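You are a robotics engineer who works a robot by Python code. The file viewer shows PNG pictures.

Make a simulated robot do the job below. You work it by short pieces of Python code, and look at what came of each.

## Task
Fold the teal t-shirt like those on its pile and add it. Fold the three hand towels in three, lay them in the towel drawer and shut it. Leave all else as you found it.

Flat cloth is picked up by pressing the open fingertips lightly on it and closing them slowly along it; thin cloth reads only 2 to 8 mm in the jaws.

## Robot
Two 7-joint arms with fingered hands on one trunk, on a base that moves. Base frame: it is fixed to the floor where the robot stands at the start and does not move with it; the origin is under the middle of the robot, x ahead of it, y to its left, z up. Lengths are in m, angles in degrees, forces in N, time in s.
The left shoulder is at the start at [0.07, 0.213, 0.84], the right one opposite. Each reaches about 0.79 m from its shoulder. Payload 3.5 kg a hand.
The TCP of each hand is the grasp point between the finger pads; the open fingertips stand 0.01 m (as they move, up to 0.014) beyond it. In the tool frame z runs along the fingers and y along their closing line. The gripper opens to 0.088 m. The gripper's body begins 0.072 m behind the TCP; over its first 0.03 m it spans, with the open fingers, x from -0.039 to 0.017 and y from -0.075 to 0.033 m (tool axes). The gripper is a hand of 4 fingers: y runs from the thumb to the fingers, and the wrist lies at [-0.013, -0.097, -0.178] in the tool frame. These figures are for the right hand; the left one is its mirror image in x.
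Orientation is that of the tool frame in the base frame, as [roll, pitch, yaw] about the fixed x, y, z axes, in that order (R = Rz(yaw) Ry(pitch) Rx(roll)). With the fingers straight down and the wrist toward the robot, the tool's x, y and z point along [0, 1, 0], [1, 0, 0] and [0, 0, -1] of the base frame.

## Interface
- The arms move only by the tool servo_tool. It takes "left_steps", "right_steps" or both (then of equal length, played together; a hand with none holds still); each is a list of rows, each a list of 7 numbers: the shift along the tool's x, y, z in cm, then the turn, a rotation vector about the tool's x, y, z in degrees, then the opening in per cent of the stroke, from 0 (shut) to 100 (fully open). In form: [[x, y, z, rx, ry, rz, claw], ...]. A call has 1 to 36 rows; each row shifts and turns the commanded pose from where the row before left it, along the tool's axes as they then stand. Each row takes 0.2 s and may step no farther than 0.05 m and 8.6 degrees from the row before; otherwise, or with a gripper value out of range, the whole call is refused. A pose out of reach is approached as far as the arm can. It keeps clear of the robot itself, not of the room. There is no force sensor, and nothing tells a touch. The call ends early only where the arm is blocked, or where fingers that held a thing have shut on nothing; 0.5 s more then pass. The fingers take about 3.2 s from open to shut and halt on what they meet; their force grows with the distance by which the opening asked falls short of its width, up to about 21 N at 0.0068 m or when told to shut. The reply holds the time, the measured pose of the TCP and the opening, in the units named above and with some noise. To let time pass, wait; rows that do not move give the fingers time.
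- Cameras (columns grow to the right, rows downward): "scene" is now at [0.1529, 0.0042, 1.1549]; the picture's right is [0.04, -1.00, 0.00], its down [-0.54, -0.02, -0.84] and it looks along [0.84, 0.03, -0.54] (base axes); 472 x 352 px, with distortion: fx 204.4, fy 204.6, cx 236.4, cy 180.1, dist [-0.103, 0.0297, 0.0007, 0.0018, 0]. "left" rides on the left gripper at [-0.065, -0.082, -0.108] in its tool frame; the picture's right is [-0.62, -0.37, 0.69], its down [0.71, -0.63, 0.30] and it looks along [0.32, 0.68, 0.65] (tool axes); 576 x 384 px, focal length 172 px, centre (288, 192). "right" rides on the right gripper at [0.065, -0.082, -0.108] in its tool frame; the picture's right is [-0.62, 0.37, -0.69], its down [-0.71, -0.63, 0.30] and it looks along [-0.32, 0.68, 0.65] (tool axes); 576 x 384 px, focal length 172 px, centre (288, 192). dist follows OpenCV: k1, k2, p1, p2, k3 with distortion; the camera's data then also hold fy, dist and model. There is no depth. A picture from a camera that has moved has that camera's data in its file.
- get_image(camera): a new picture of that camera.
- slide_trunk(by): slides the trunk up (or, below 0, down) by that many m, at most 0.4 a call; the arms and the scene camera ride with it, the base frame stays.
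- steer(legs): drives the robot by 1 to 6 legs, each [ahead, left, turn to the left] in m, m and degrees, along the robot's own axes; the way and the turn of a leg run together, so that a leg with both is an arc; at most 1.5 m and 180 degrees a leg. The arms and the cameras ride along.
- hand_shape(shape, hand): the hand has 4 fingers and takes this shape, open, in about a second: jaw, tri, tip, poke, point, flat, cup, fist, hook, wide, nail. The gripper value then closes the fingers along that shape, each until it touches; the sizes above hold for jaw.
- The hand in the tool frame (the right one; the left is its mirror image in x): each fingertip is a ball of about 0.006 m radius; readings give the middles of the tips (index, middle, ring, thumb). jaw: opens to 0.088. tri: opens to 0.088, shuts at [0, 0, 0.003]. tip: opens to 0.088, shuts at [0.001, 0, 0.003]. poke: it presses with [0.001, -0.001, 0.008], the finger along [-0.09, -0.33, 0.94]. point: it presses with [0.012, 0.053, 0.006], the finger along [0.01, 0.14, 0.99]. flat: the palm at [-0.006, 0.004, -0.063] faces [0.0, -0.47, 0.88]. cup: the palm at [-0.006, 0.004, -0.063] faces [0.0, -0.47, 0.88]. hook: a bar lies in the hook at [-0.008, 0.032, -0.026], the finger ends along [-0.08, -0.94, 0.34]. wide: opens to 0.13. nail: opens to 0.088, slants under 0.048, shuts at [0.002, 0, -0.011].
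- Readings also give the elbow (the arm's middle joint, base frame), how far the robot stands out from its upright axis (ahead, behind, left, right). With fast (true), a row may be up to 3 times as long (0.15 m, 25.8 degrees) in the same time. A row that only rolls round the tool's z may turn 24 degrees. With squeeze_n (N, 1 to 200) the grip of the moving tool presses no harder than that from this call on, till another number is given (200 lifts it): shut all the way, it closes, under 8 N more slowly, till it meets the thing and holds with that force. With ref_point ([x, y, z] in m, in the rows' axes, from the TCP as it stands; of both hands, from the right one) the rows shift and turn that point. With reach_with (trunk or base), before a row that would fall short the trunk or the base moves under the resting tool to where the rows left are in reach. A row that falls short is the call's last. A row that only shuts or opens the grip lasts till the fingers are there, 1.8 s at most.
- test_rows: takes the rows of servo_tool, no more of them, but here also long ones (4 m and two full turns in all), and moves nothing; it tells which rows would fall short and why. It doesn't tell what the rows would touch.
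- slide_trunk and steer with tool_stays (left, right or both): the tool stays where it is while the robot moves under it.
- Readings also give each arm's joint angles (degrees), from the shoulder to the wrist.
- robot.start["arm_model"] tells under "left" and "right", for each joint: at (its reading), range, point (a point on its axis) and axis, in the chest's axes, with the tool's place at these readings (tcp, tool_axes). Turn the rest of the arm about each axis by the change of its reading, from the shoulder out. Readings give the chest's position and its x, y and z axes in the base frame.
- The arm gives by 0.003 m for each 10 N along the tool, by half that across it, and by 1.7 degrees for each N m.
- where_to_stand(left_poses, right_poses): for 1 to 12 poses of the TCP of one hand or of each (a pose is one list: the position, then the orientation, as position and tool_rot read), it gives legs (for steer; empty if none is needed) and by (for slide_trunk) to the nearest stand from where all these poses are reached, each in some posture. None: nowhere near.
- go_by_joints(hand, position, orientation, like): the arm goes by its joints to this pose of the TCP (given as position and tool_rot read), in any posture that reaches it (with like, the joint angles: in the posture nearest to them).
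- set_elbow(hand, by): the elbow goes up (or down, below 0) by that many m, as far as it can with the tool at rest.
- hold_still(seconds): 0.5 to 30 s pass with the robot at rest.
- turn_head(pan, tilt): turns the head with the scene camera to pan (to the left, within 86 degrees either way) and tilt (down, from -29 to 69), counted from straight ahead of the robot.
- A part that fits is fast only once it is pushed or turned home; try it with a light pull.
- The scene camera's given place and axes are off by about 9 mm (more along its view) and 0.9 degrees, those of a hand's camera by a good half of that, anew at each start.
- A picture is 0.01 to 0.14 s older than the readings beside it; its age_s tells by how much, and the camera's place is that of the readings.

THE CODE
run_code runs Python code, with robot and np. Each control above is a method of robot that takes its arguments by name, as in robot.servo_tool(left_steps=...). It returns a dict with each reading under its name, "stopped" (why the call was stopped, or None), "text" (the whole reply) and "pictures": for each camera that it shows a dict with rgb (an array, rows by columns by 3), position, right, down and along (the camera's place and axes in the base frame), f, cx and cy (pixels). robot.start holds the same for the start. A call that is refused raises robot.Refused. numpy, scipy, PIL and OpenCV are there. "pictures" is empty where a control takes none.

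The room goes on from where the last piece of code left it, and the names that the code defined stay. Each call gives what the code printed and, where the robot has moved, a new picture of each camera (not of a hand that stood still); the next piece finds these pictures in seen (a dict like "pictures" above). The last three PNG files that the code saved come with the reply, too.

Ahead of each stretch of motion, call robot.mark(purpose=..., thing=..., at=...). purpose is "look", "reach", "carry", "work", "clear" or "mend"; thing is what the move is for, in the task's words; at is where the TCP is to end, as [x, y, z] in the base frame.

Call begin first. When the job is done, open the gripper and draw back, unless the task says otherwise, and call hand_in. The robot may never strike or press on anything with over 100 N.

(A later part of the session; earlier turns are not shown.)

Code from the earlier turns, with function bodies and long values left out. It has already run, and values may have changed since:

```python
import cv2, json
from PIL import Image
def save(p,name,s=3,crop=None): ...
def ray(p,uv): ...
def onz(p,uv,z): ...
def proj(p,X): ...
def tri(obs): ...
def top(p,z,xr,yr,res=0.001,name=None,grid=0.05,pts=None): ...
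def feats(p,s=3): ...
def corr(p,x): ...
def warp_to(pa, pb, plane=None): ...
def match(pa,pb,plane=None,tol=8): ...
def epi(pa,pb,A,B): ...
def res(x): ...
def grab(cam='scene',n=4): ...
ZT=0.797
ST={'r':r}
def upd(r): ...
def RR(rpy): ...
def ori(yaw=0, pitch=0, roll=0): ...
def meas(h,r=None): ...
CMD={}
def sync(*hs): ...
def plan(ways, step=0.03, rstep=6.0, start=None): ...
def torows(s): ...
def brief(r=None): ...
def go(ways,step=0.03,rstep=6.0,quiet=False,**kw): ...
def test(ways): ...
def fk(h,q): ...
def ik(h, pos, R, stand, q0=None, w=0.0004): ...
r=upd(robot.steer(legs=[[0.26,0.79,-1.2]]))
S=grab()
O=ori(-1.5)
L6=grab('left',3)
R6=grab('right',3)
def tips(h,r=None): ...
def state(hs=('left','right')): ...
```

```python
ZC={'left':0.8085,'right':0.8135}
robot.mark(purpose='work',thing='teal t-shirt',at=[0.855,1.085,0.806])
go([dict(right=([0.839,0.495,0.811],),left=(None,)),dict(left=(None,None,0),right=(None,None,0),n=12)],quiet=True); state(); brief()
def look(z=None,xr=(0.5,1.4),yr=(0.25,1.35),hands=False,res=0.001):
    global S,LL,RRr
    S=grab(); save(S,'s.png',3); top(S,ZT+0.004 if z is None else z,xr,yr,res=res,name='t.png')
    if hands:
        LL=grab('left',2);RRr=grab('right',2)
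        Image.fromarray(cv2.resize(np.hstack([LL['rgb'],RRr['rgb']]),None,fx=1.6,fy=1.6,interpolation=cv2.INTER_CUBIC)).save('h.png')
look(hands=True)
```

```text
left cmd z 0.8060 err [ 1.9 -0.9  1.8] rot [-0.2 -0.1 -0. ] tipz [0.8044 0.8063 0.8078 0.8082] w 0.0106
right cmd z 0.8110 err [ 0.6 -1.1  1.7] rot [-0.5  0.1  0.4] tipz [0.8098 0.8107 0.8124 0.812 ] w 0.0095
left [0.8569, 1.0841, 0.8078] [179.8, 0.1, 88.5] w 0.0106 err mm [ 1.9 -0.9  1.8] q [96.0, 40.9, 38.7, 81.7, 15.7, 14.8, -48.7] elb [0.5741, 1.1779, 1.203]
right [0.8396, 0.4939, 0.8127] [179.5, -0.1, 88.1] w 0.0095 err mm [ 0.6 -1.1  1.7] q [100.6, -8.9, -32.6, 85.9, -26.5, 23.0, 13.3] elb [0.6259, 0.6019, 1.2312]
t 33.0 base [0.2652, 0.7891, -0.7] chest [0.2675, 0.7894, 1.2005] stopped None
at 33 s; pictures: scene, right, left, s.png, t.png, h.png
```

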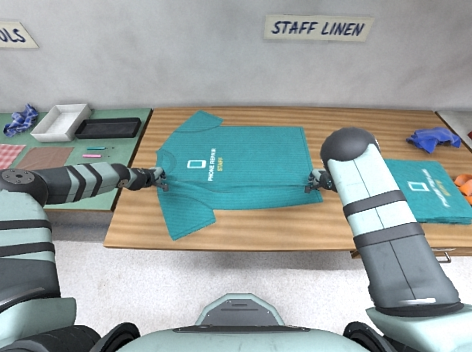

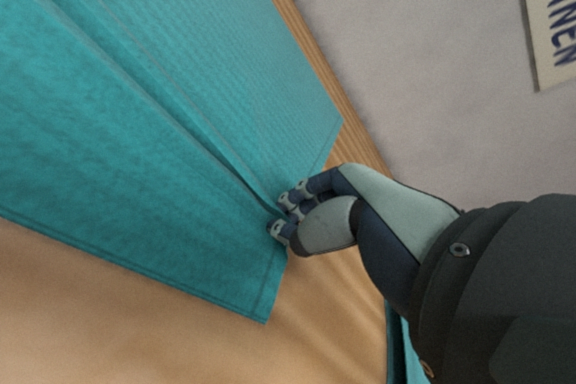

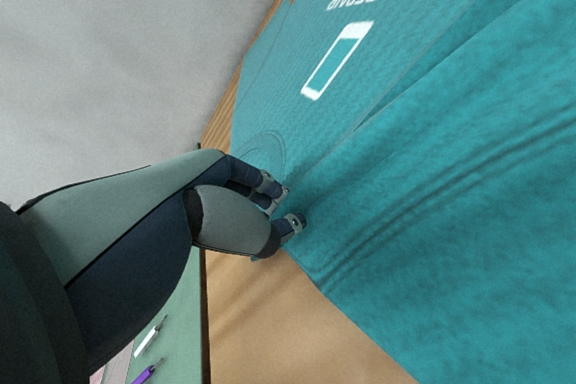

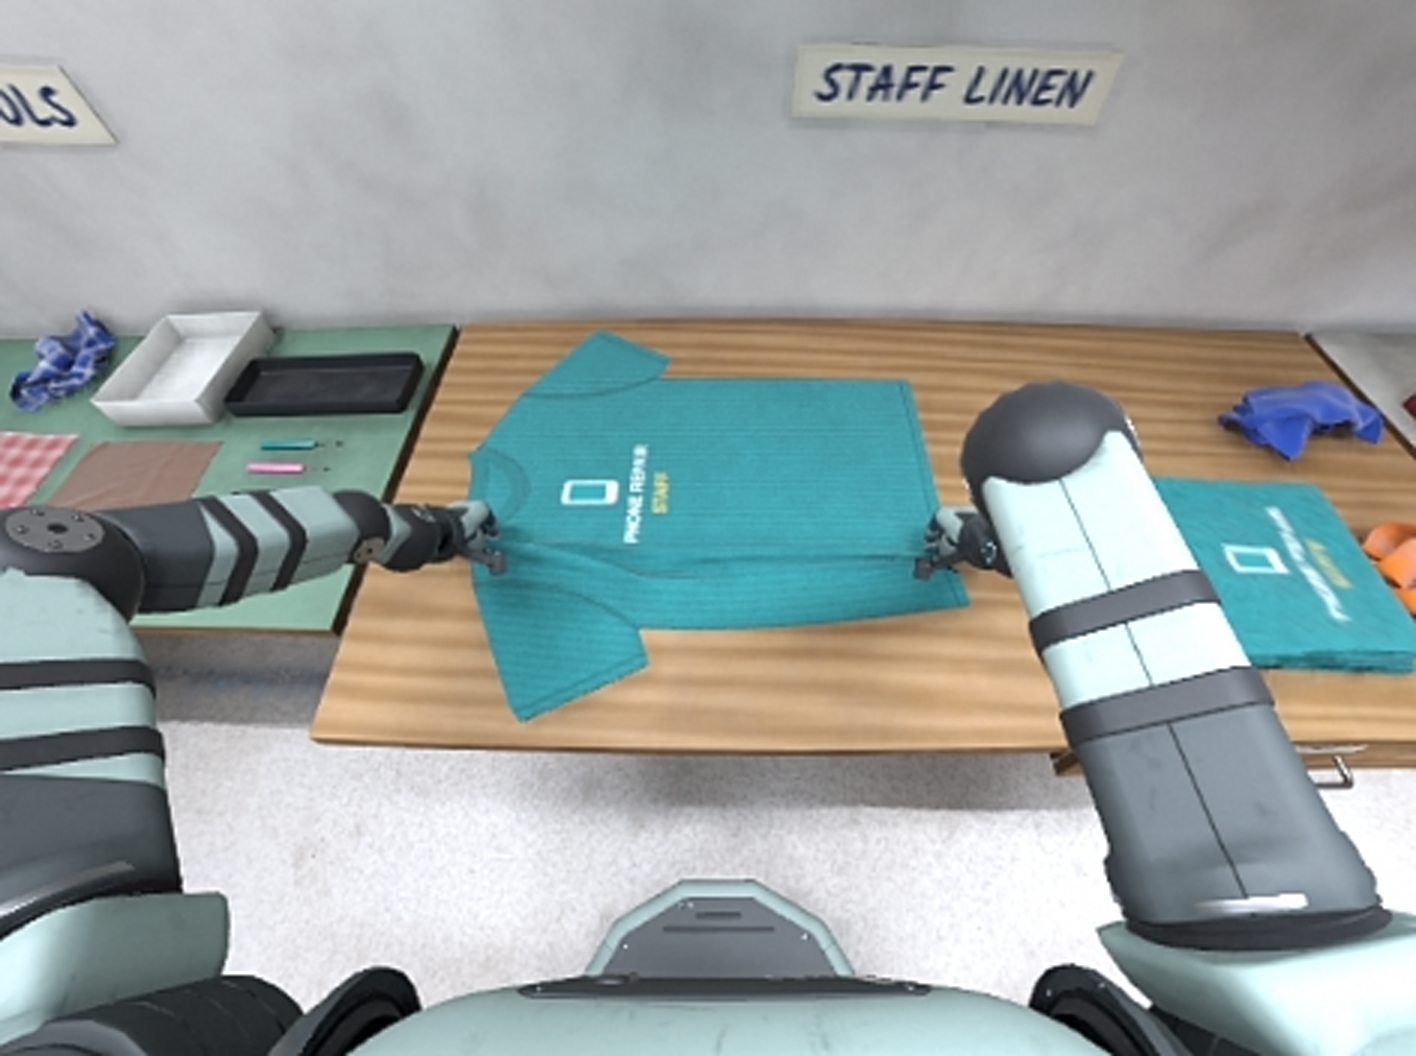

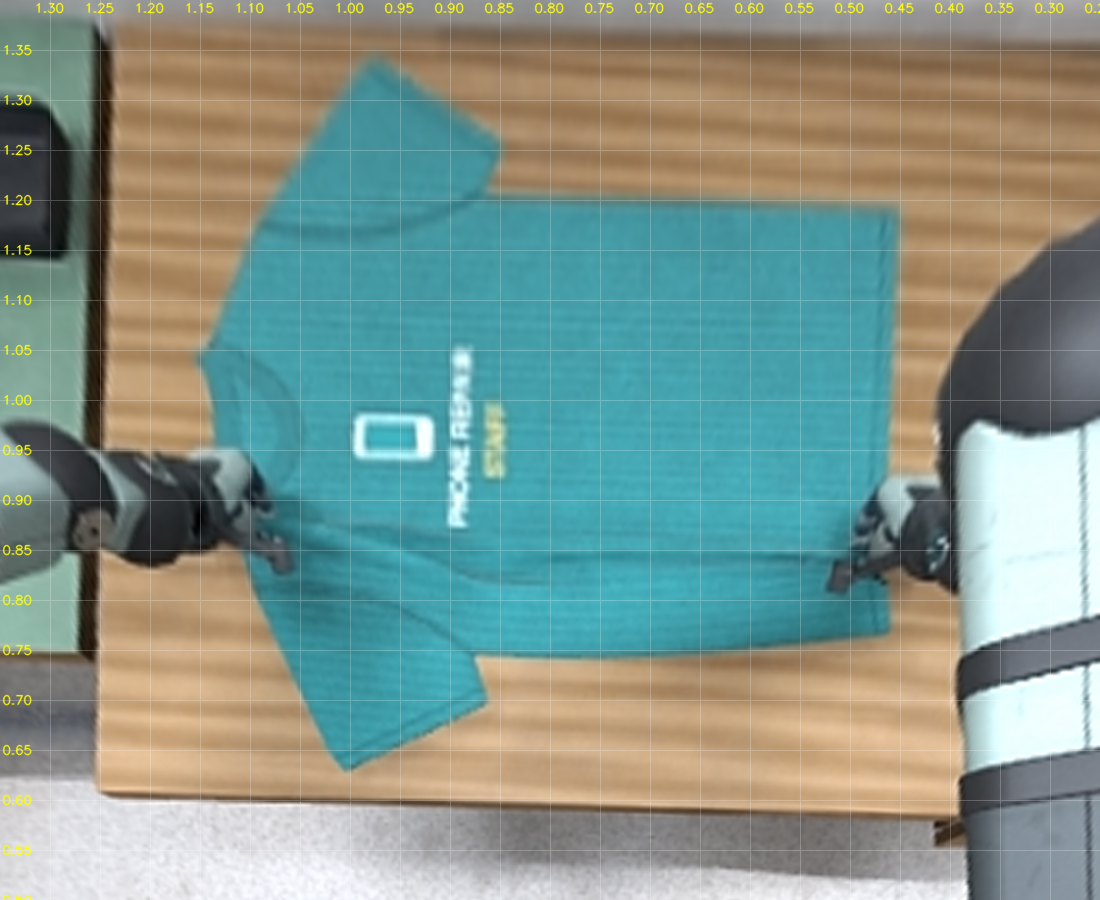

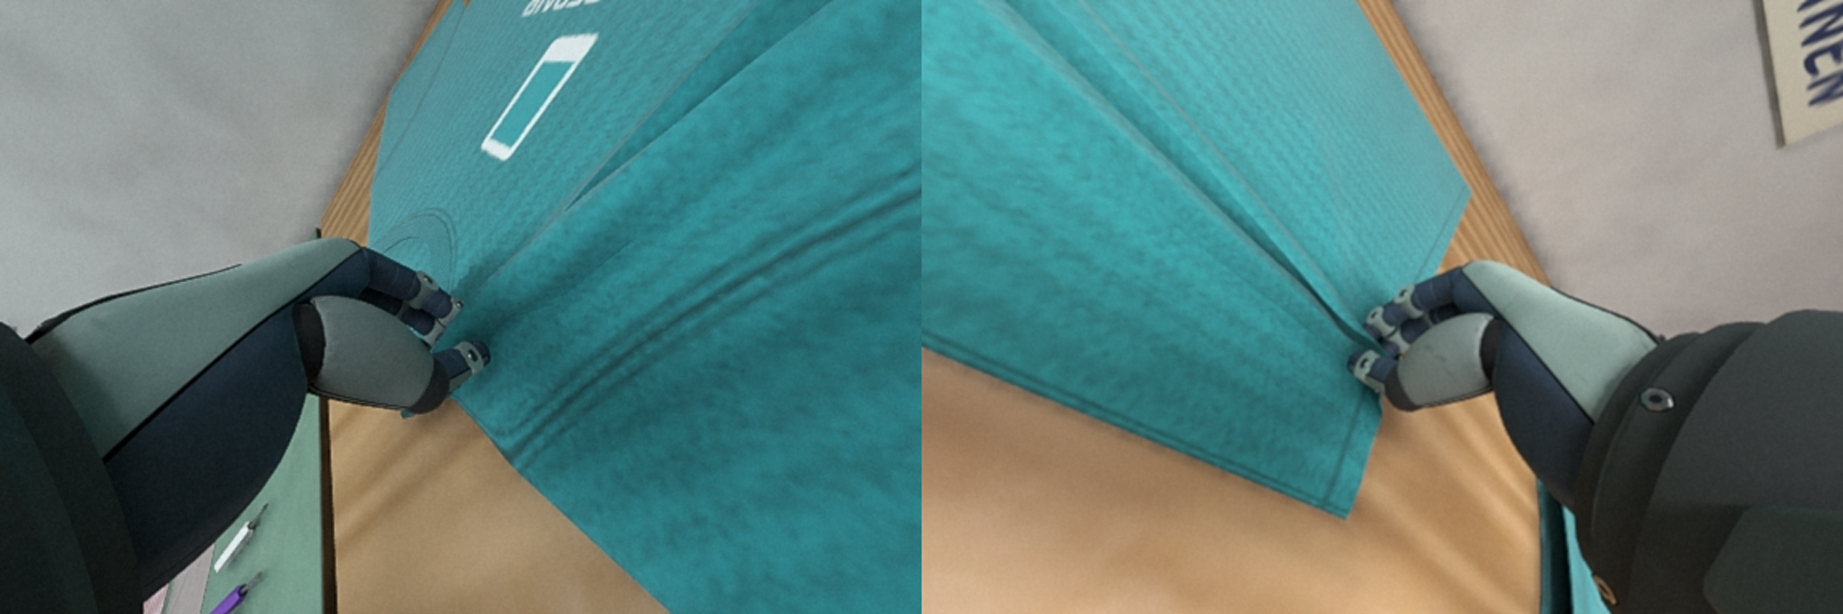

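```python
robot.mark(purpose='work',thing='teal t-shirt',at=[0.965,1.085,1.07])
go([dict(left=([0.86,1.085,0.83],),right=([0.844,0.494,0.835],),step=0.01),
    dict(left=([0.965,1.084,1.07],),right=([0.949,0.49,1.075],),step=0.022)])
look(hands=True)
```

```text
left [0.9651, 1.0832, 1.0694] [-180.0, 0.1, 88.6] w 0.0101 err mm [ 0.1 -0.8 -0.6] q [118.8, 26.2, 41.0, 54.4, 39.5, -21.0, -49.0] elb [0.5881, 1.1111, 1.3129]
right [0.9496, 0.488, 1.0751] [179.8, 0.1, 88.1] w 0.0039 err mm [ 0.6 -2.   0.1] q [122.8, -3.6, -37.1, 60.7, -38.3, -18.8, 22.3] elb [0.593, 0.5728, 1.3411]
t 37.4 base [0.2653, 0.7891, -0.7] chest [0.2697, 0.7889, 1.2003] stopped None
at 38 s; pictures: scene, right, left, s.png, t.png, h.png
```

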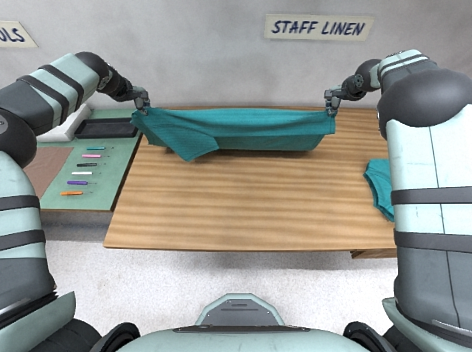

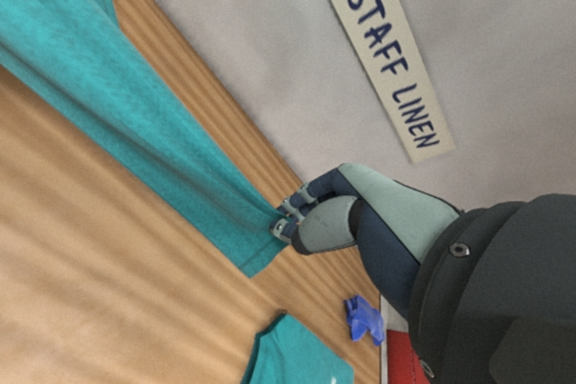

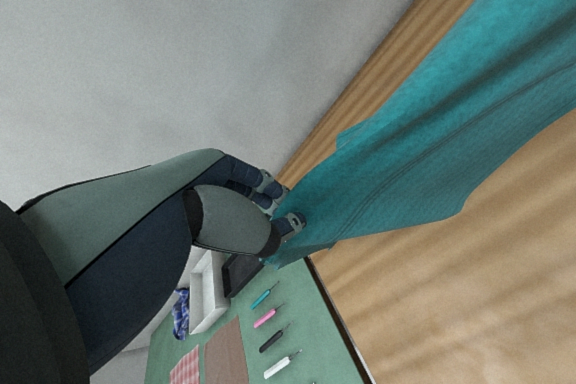

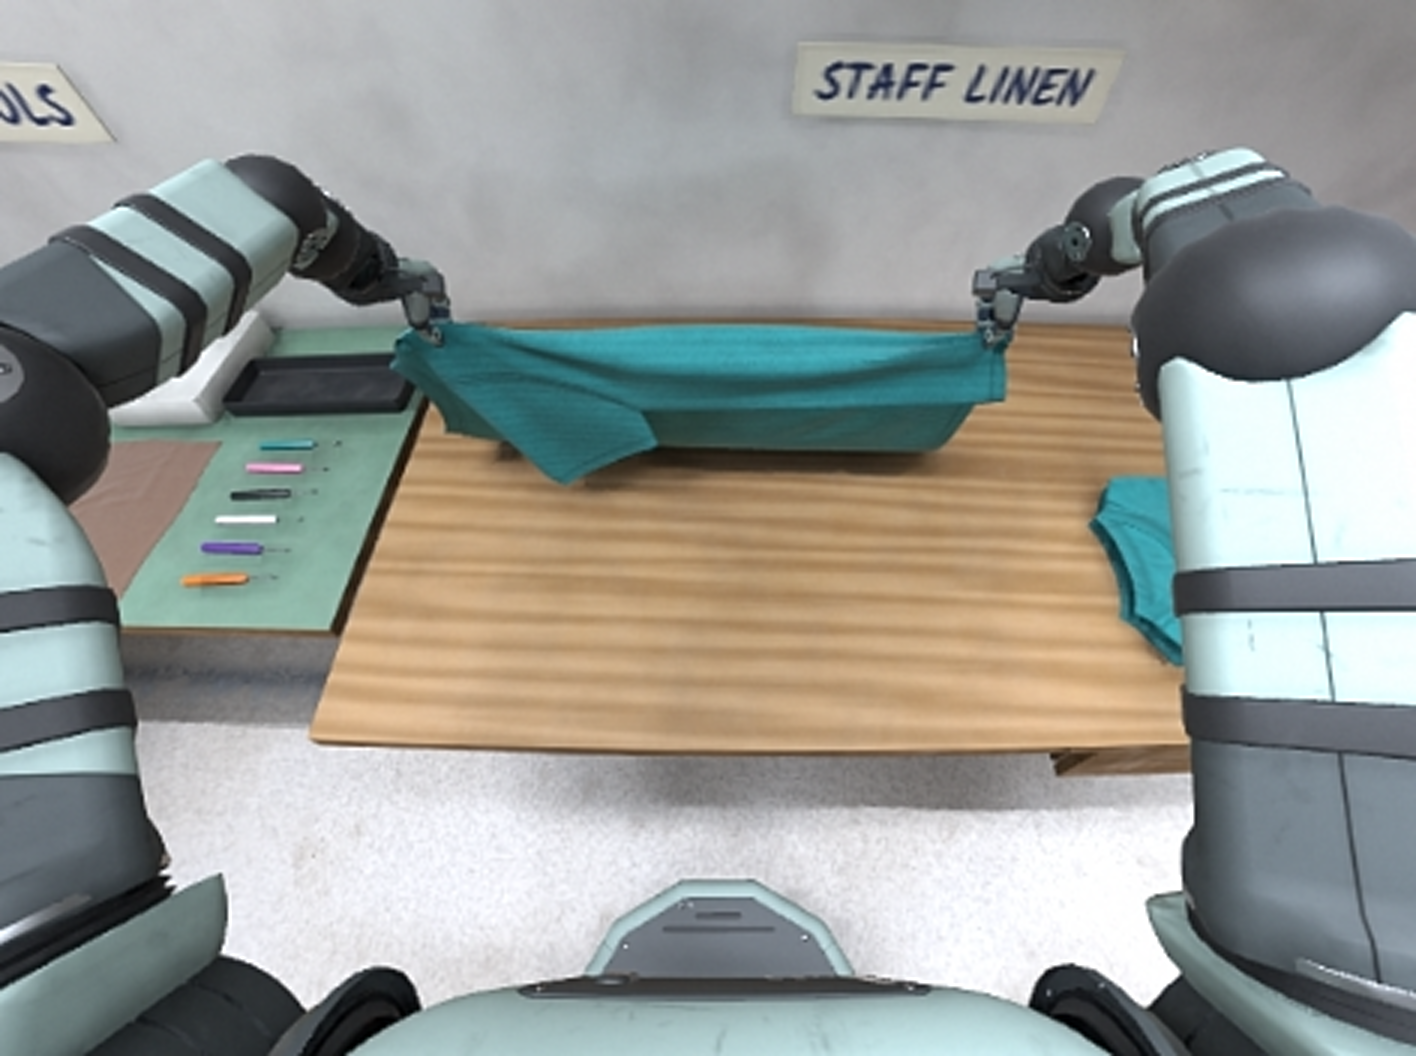

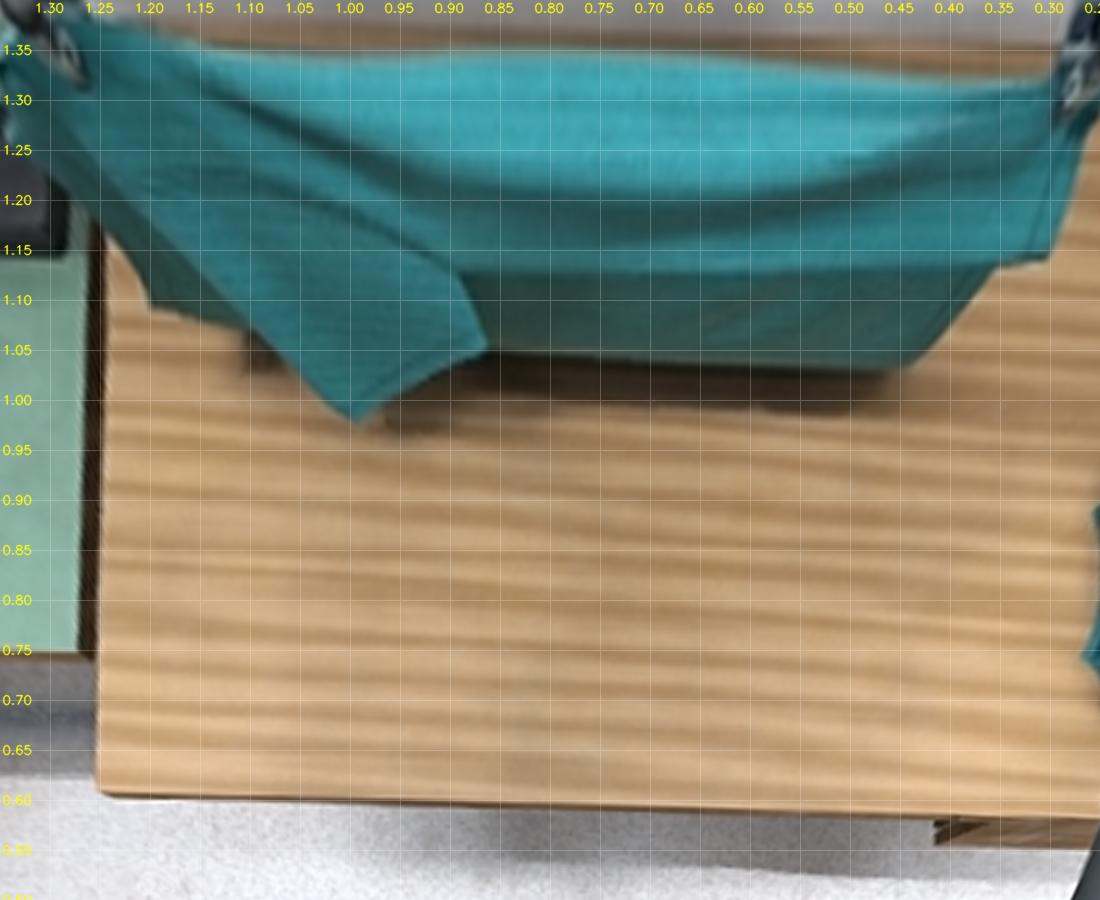

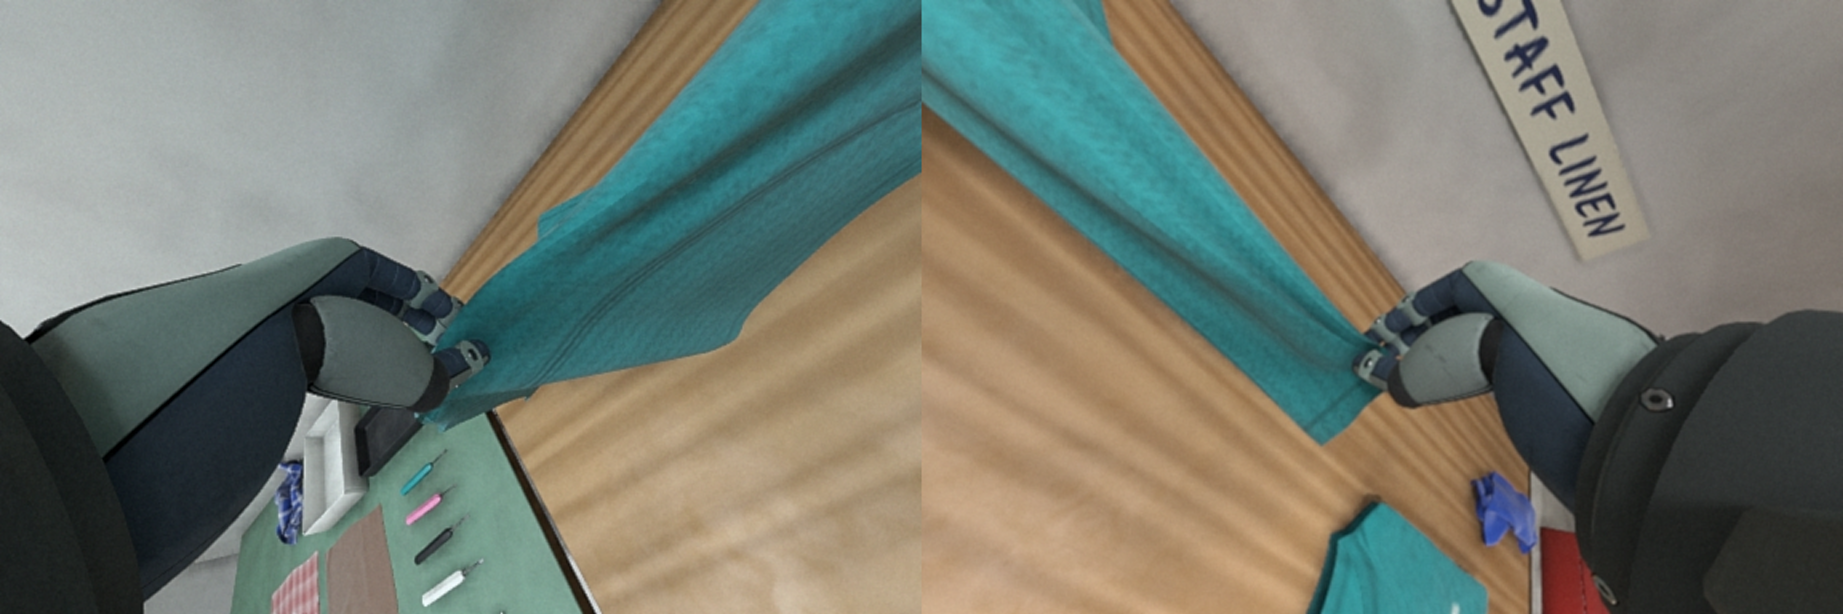

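```python
def both(x,z,g=None,yl=1.088,yr=0.494,dx=0.016,**k): return dict(left=([x,yl,z],None,g),right=([x-dx,yr,z+0.005],None,g),**k)
robot.mark(purpose='work',thing='teal t-shirt',at=[0.68,1.09,0.818])
go([both(0.925,1.035,yl=1.085,yr=0.491),both(0.81,0.925),both(0.725,0.843,yl=1.09,yr=0.496),both(0.68,0.82,yl=1.091,yr=0.497,step=0.015)],step=0.022)
look(hands=True)
```

```text
left [0.68, 1.0908, 0.8187] [180.0, 0.1, 88.4] w 0.0098 err mm [ 0.  -0.2 -1.3] q [108.0, 68.3, 26.2, 122.5, 10.3, 38.5, -64.6] elb [0.4621, 1.2689, 1.2129]
right [0.6644, 0.4984, 0.8238] [179.7, 0.0, 88.0] w 0.0039 err mm [ 0.4  1.4 -1.2] q [107.8, -1.5, -28.9, 125.5, -42.0, 49.4, -21.4] elb [0.621, 0.5651, 1.266]
t 43.2 base [0.2652, 0.7891, -0.7] chest [0.2676, 0.7895, 1.1997] stopped None
at 43 s; pictures: scene, right, left, s.png, t.png, h.png
```

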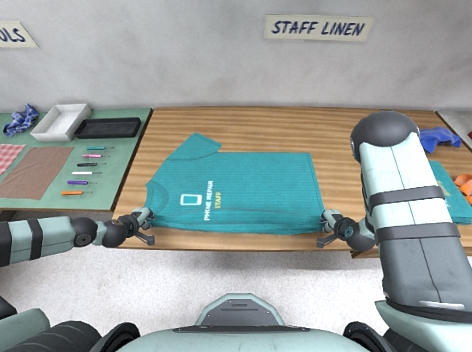

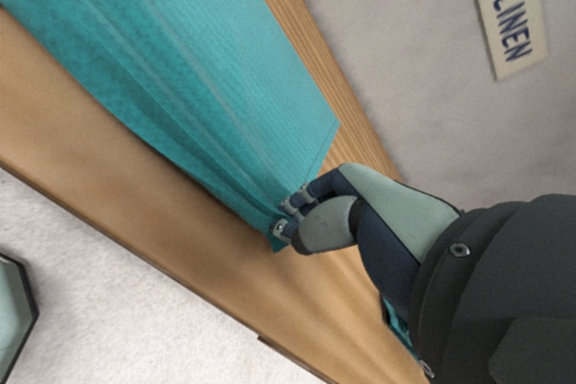

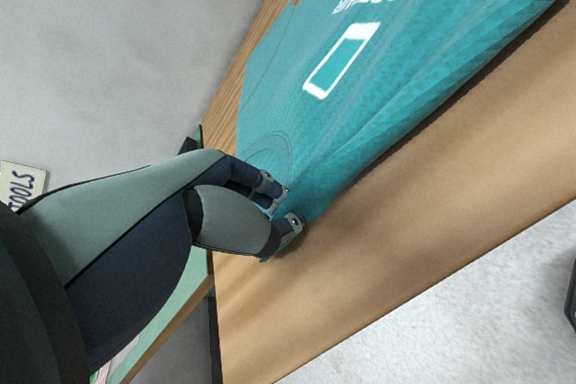

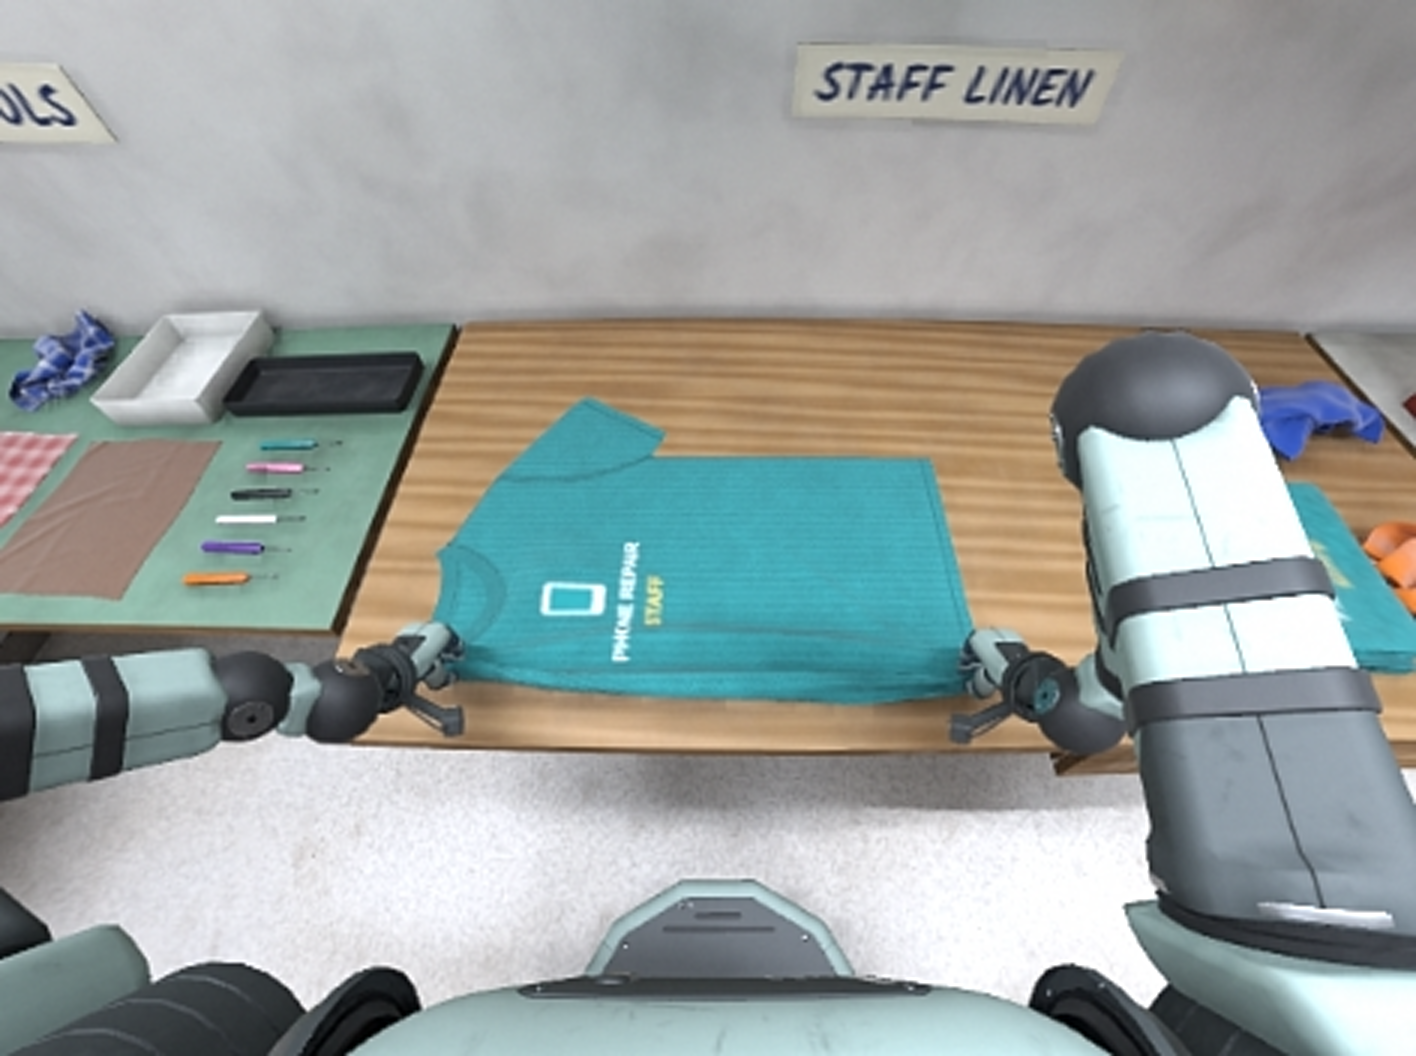

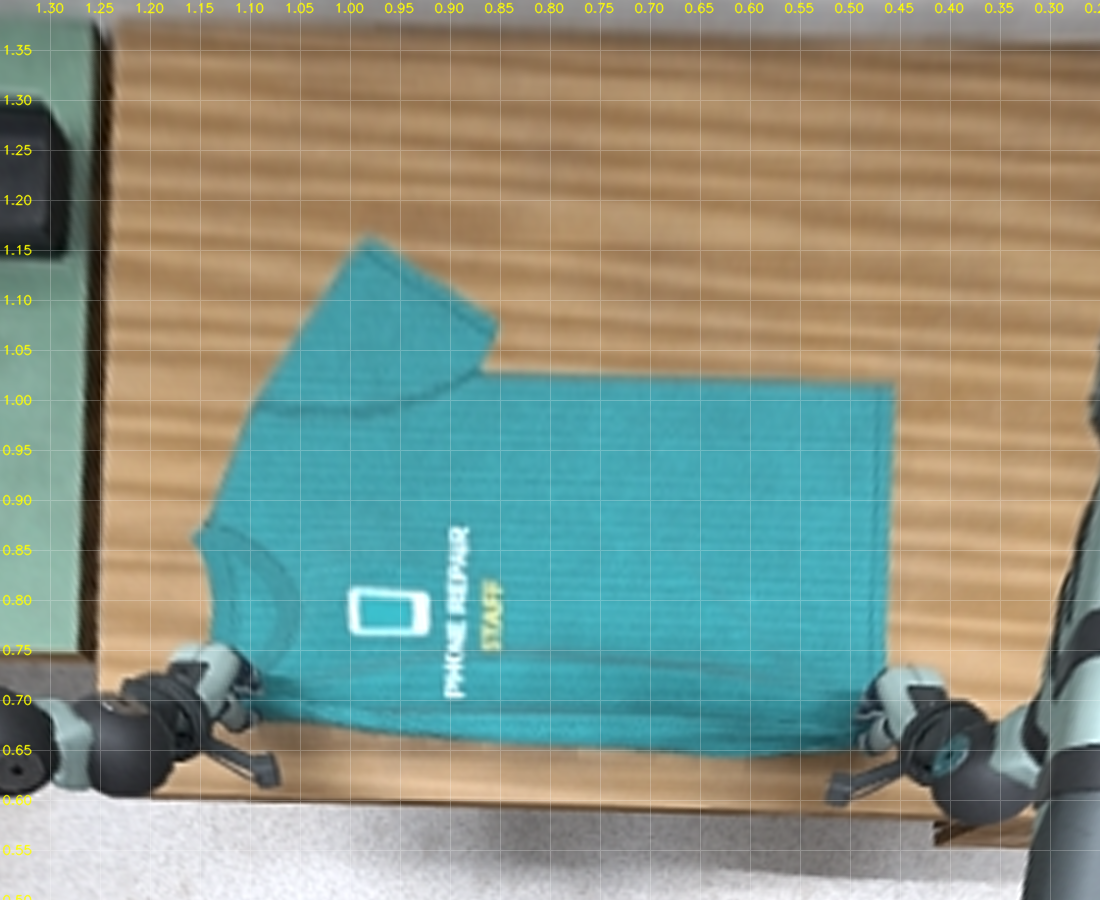

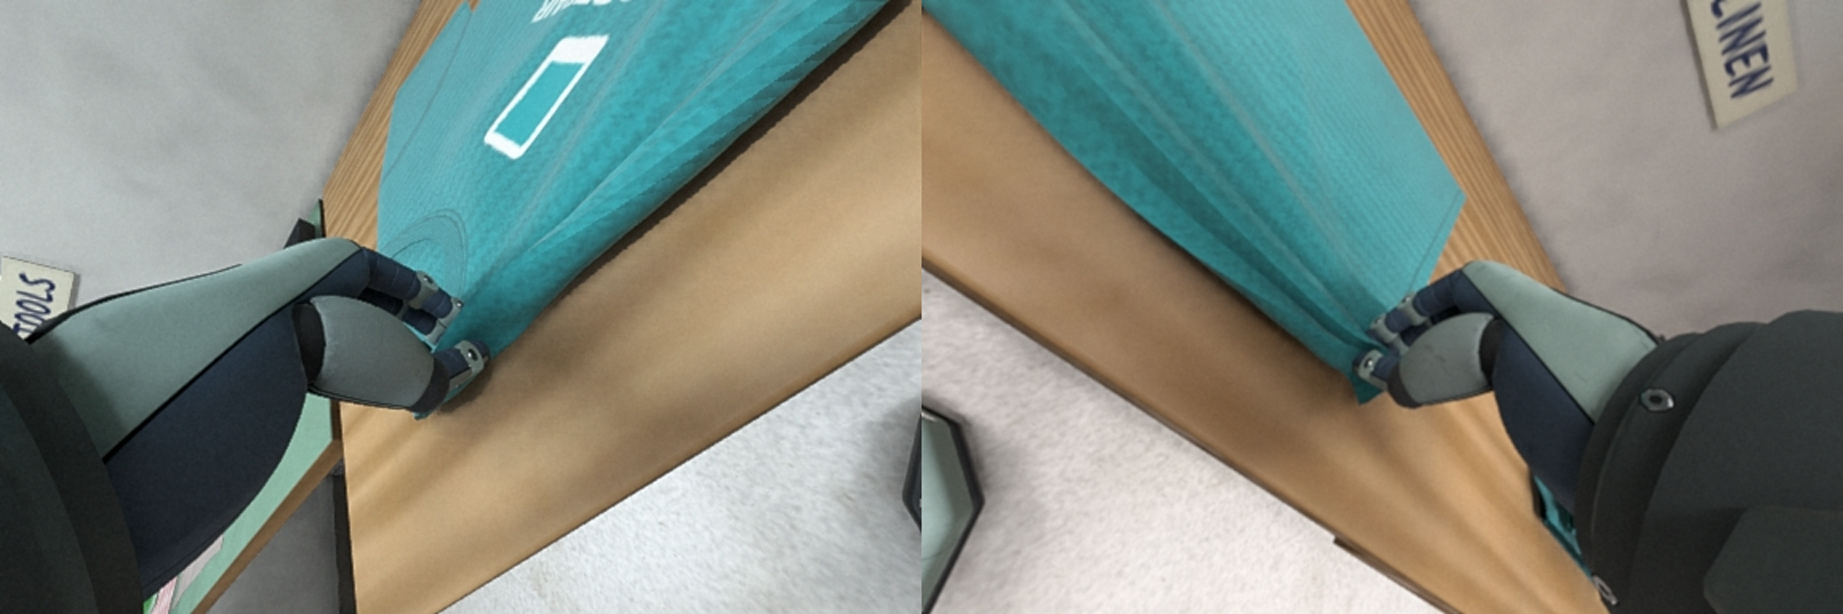

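```python
robot.mark(purpose='clear',thing='teal t-shirt',at=[0.66,1.09,0.87])
go([both(0.66,0.82,55,yl=1.091,yr=0.497,n=8),both(0.66,0.875,70,yl=1.095,yr=0.493,step=0.015)],quiet=True)
robot.mark(purpose='reach',thing='teal t-shirt',at=[0.925,1.085,0.81])
go([both(0.72,0.90,70,yl=1.095,yr=0.49),both(0.90,0.89,70,yl=1.09,yr=0.49)],step=0.035)
look(hands=True)
```

```text
left [0.9005, 1.09, 0.8885] [-179.9, 0.1, 88.5] w 0.0622 err mm [ 0.5  0.  -1.5] q [105.7, 38.6, 39.8, 76.9, 24.6, 4.5, -47.0] elb [0.578, 1.1679, 1.244]
right [0.8855, 0.4896, 0.894] [179.8, 0.1, 88.5] w 0.0613 err mm [ 1.5 -0.4 -1. ] q [110.6, -6.6, -32.1, 81.5, -28.6, 9.2, 11.9] elb [0.6169, 0.5901, 1.2811]
t 49.0 base [0.2653, 0.7891, -0.7] chest [0.2689, 0.789, 1.2002] stopped None
at 49 s; pictures: scene, right, left, s.png, t.png, h.png
```

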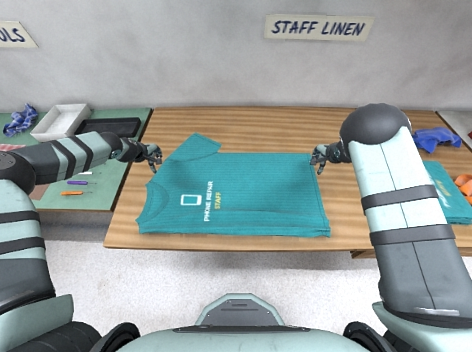

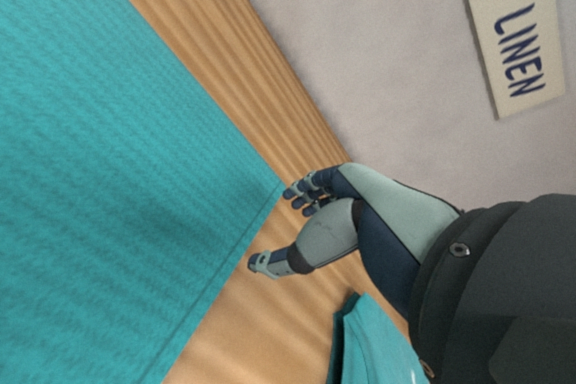

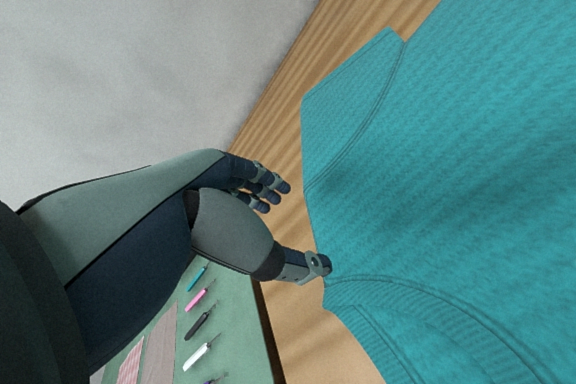

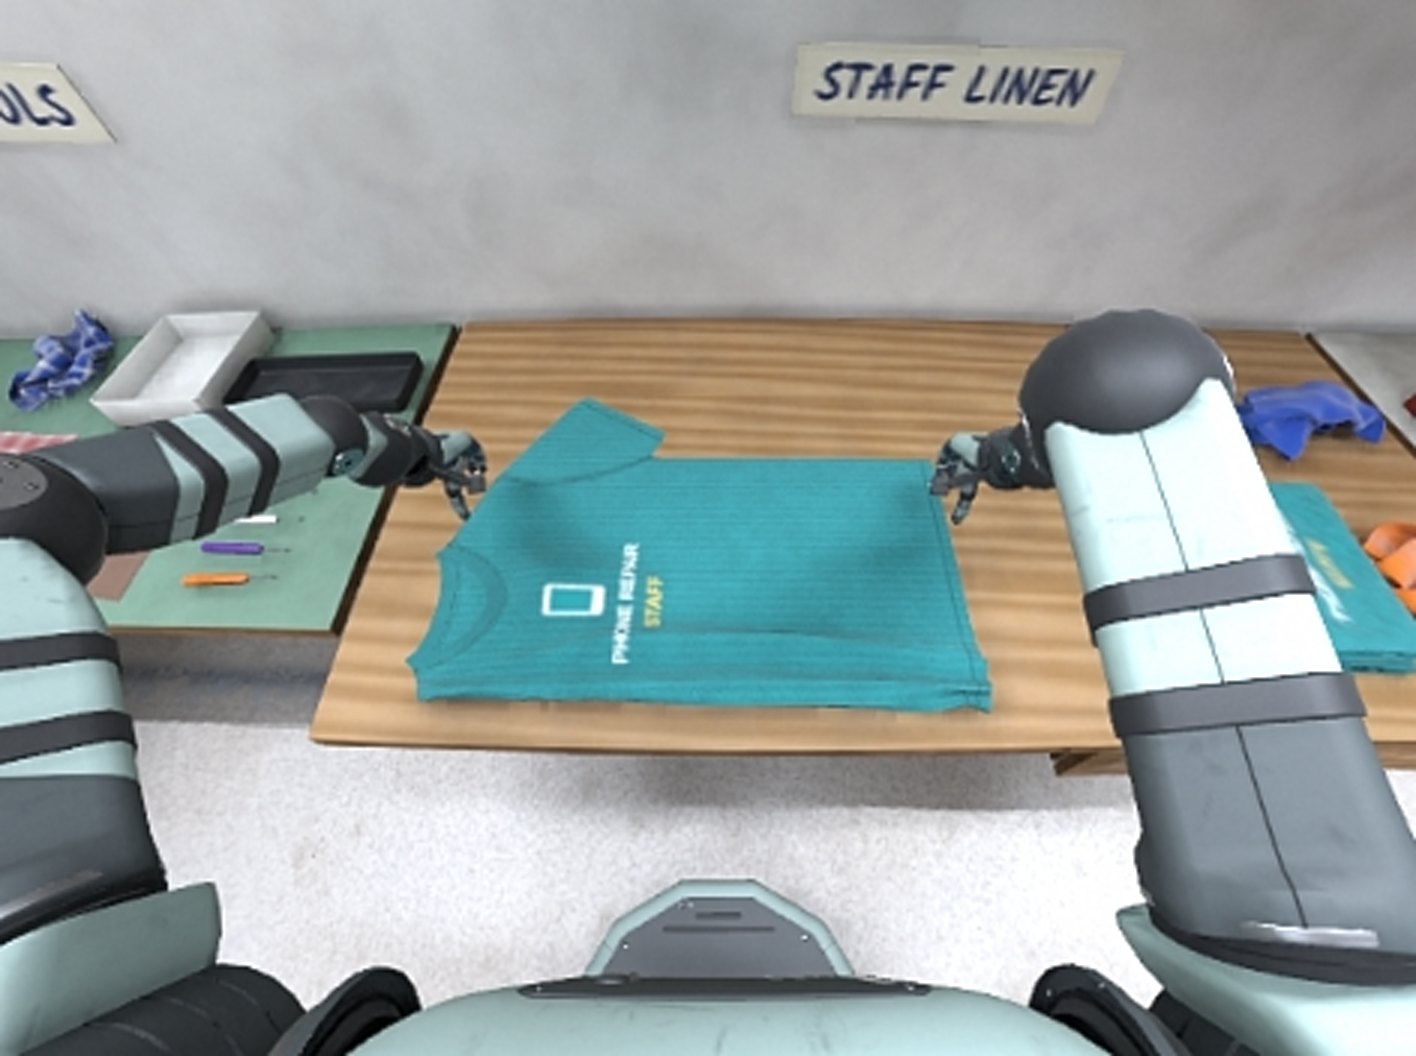

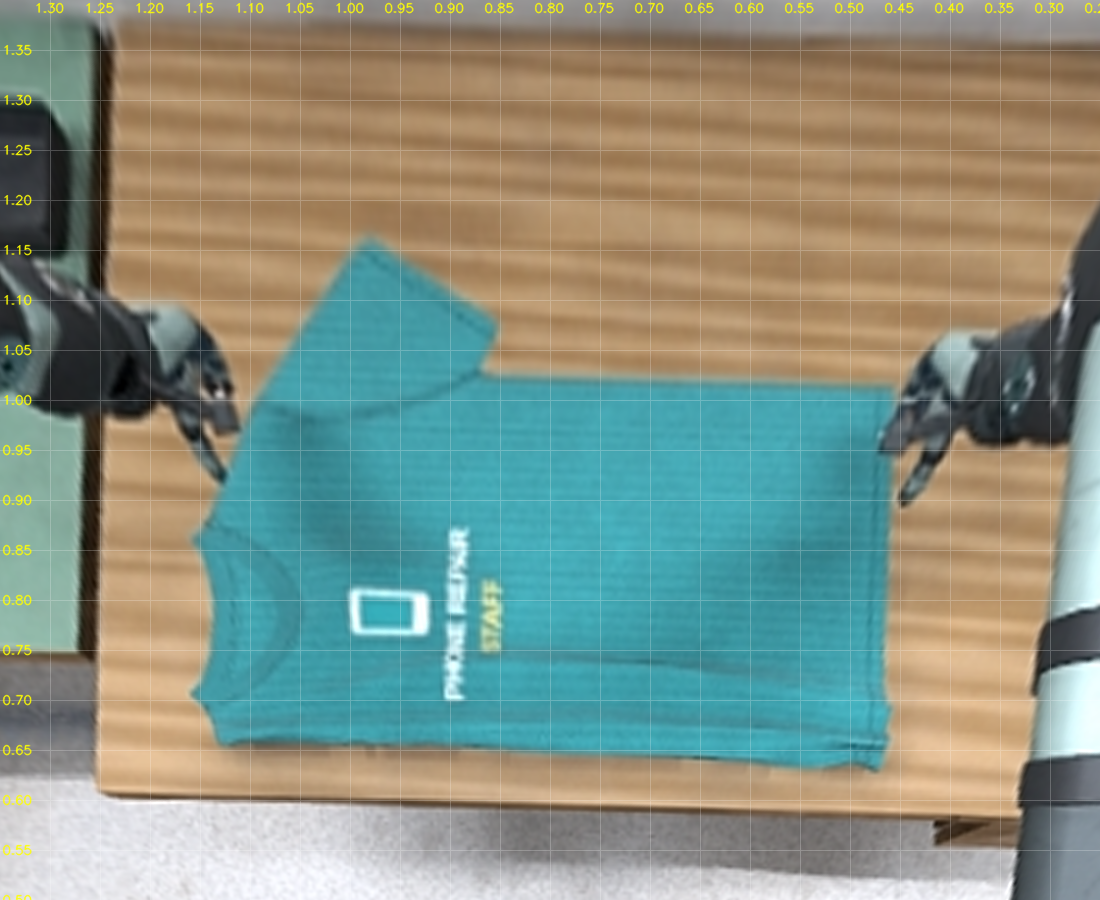

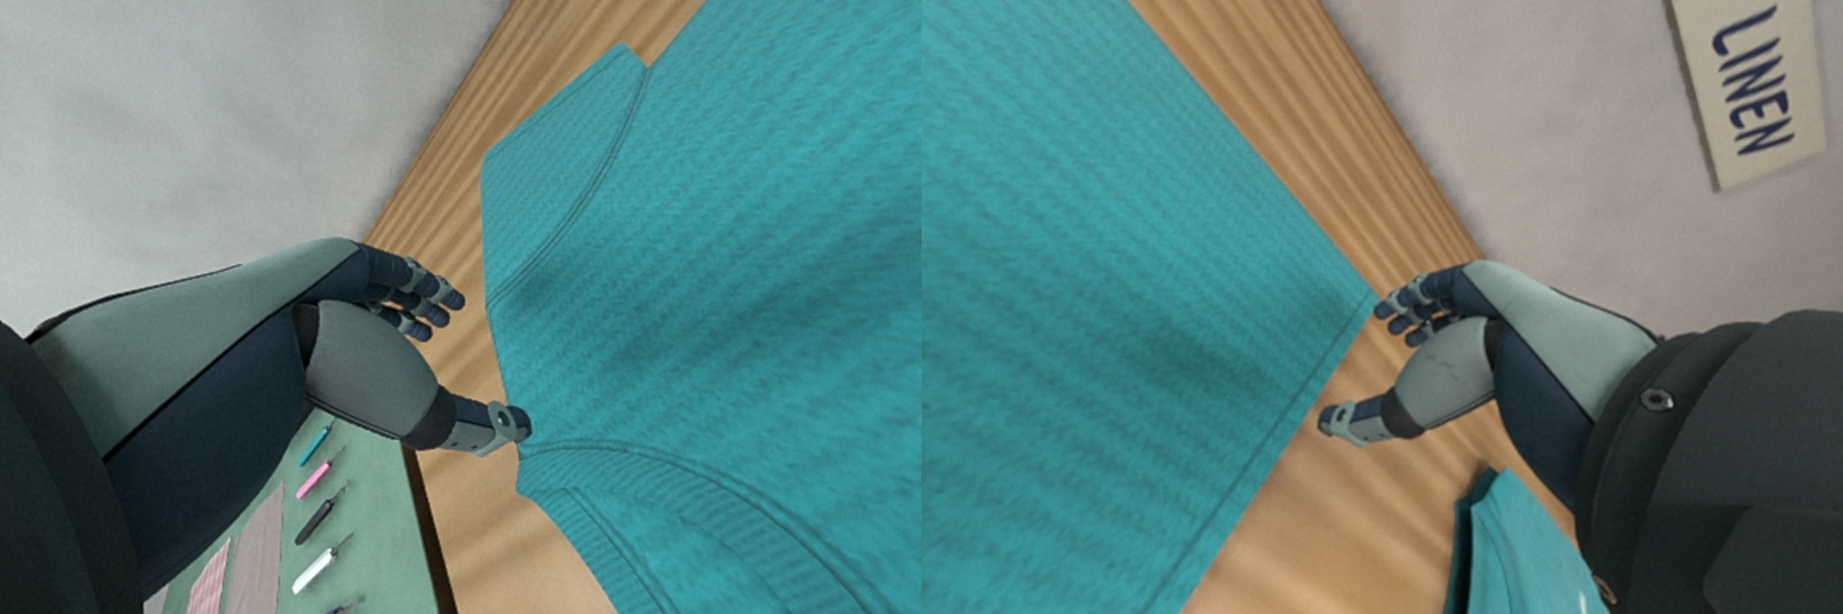

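```python
def press(hs,want=0.0025,maxit=4,down=0.003):
    # adjust z so that each hand gives by about `want`
    for it in range(maxit):
        w={}
        for h in hs:
            e=meas(h)[0][2]-CMD[h][0][2]
            if e<0.0012: w[h]=(CMD[h][0]-[0,0,down],)
            elif e>want+0.0018: w[h]=(CMD[h][0]+[0,0,e-want],)
        if not w: break
        go([w],quiet=True)
    state(hs)
go([dict(left=([0.922,1.085,0.825],),right=([0.906,0.495,0.83],),step=0.02),dict(left=([0.922,1.085,0.807],),right=([0.906,0.495,0.8115],),step=0.007)],quiet=True); state()
press(['left','right'])
robot.mark(purpose='work',thing='teal t-shirt',at=[0.922,1.085,0.807])
go([dict(left=(None,None,0),right=(None,None,0),n=12)],quiet=True); state()
look(hands=True)
test([both(0.82,0.92,yl=1.082,yr=0.494),both(0.69,1.035,yl=1.085,yr=0.495)]);
```

```text
left cmd z 0.8070 err [ 0.4 -0.4  0.9] rot [-0.2 -0.1 -0.1] tipz [0.8049 0.8059 0.8072 0.8045] w 0.0622
right cmd z 0.8115 err [ 2.4 -0.5  1.7] rot [-0.6 -0.1 -0.1] tipz [0.8097 0.8101 0.8142 0.8112] w 0.061
left cmd z 0.8040 err [ 1.1 -0.3  3.5] rot [-0.2 -0.1 -0.2] tipz [0.8042 0.8041 0.8068 0.8048] w 0.0616
right cmd z 0.8115 err [ 2.3 -0.5  1.6] rot [-0.6 -0.1 -0.1] tipz [0.8096 0.81   0.8141 0.8111] w 0.0608
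left cmd z 0.8040 err [ 2.1 -0.7  3.2] rot [-0.6 -0.2 -0.1] tipz [0.8046 0.8044 0.8075 0.8072] w 0.0095
right cmd z 0.8115 err [2.7 0.  1.5] rot [-0.4  0.1  0.3] tipz [0.8109 0.8122 0.8126 0.8126] w 0.0076
every row is in reach
left fingertips at the last pose, as now bent (base frame): [[0.701, 1.078, 1.031], [0.701, 1.093, 1.031], [0.696, 1.108, 1.034], [0.687, 1.082, 1.034]]
right fingertips at the last pose, as now bent (base frame): [[0.683, 0.501, 1.035], [0.683, 0.486, 1.035], [0.678, 0.472, 1.038], [0.671, 0.496, 1.038]]
at 59 s; pictures: scene, right, left, s.png, t.png, h.png
```

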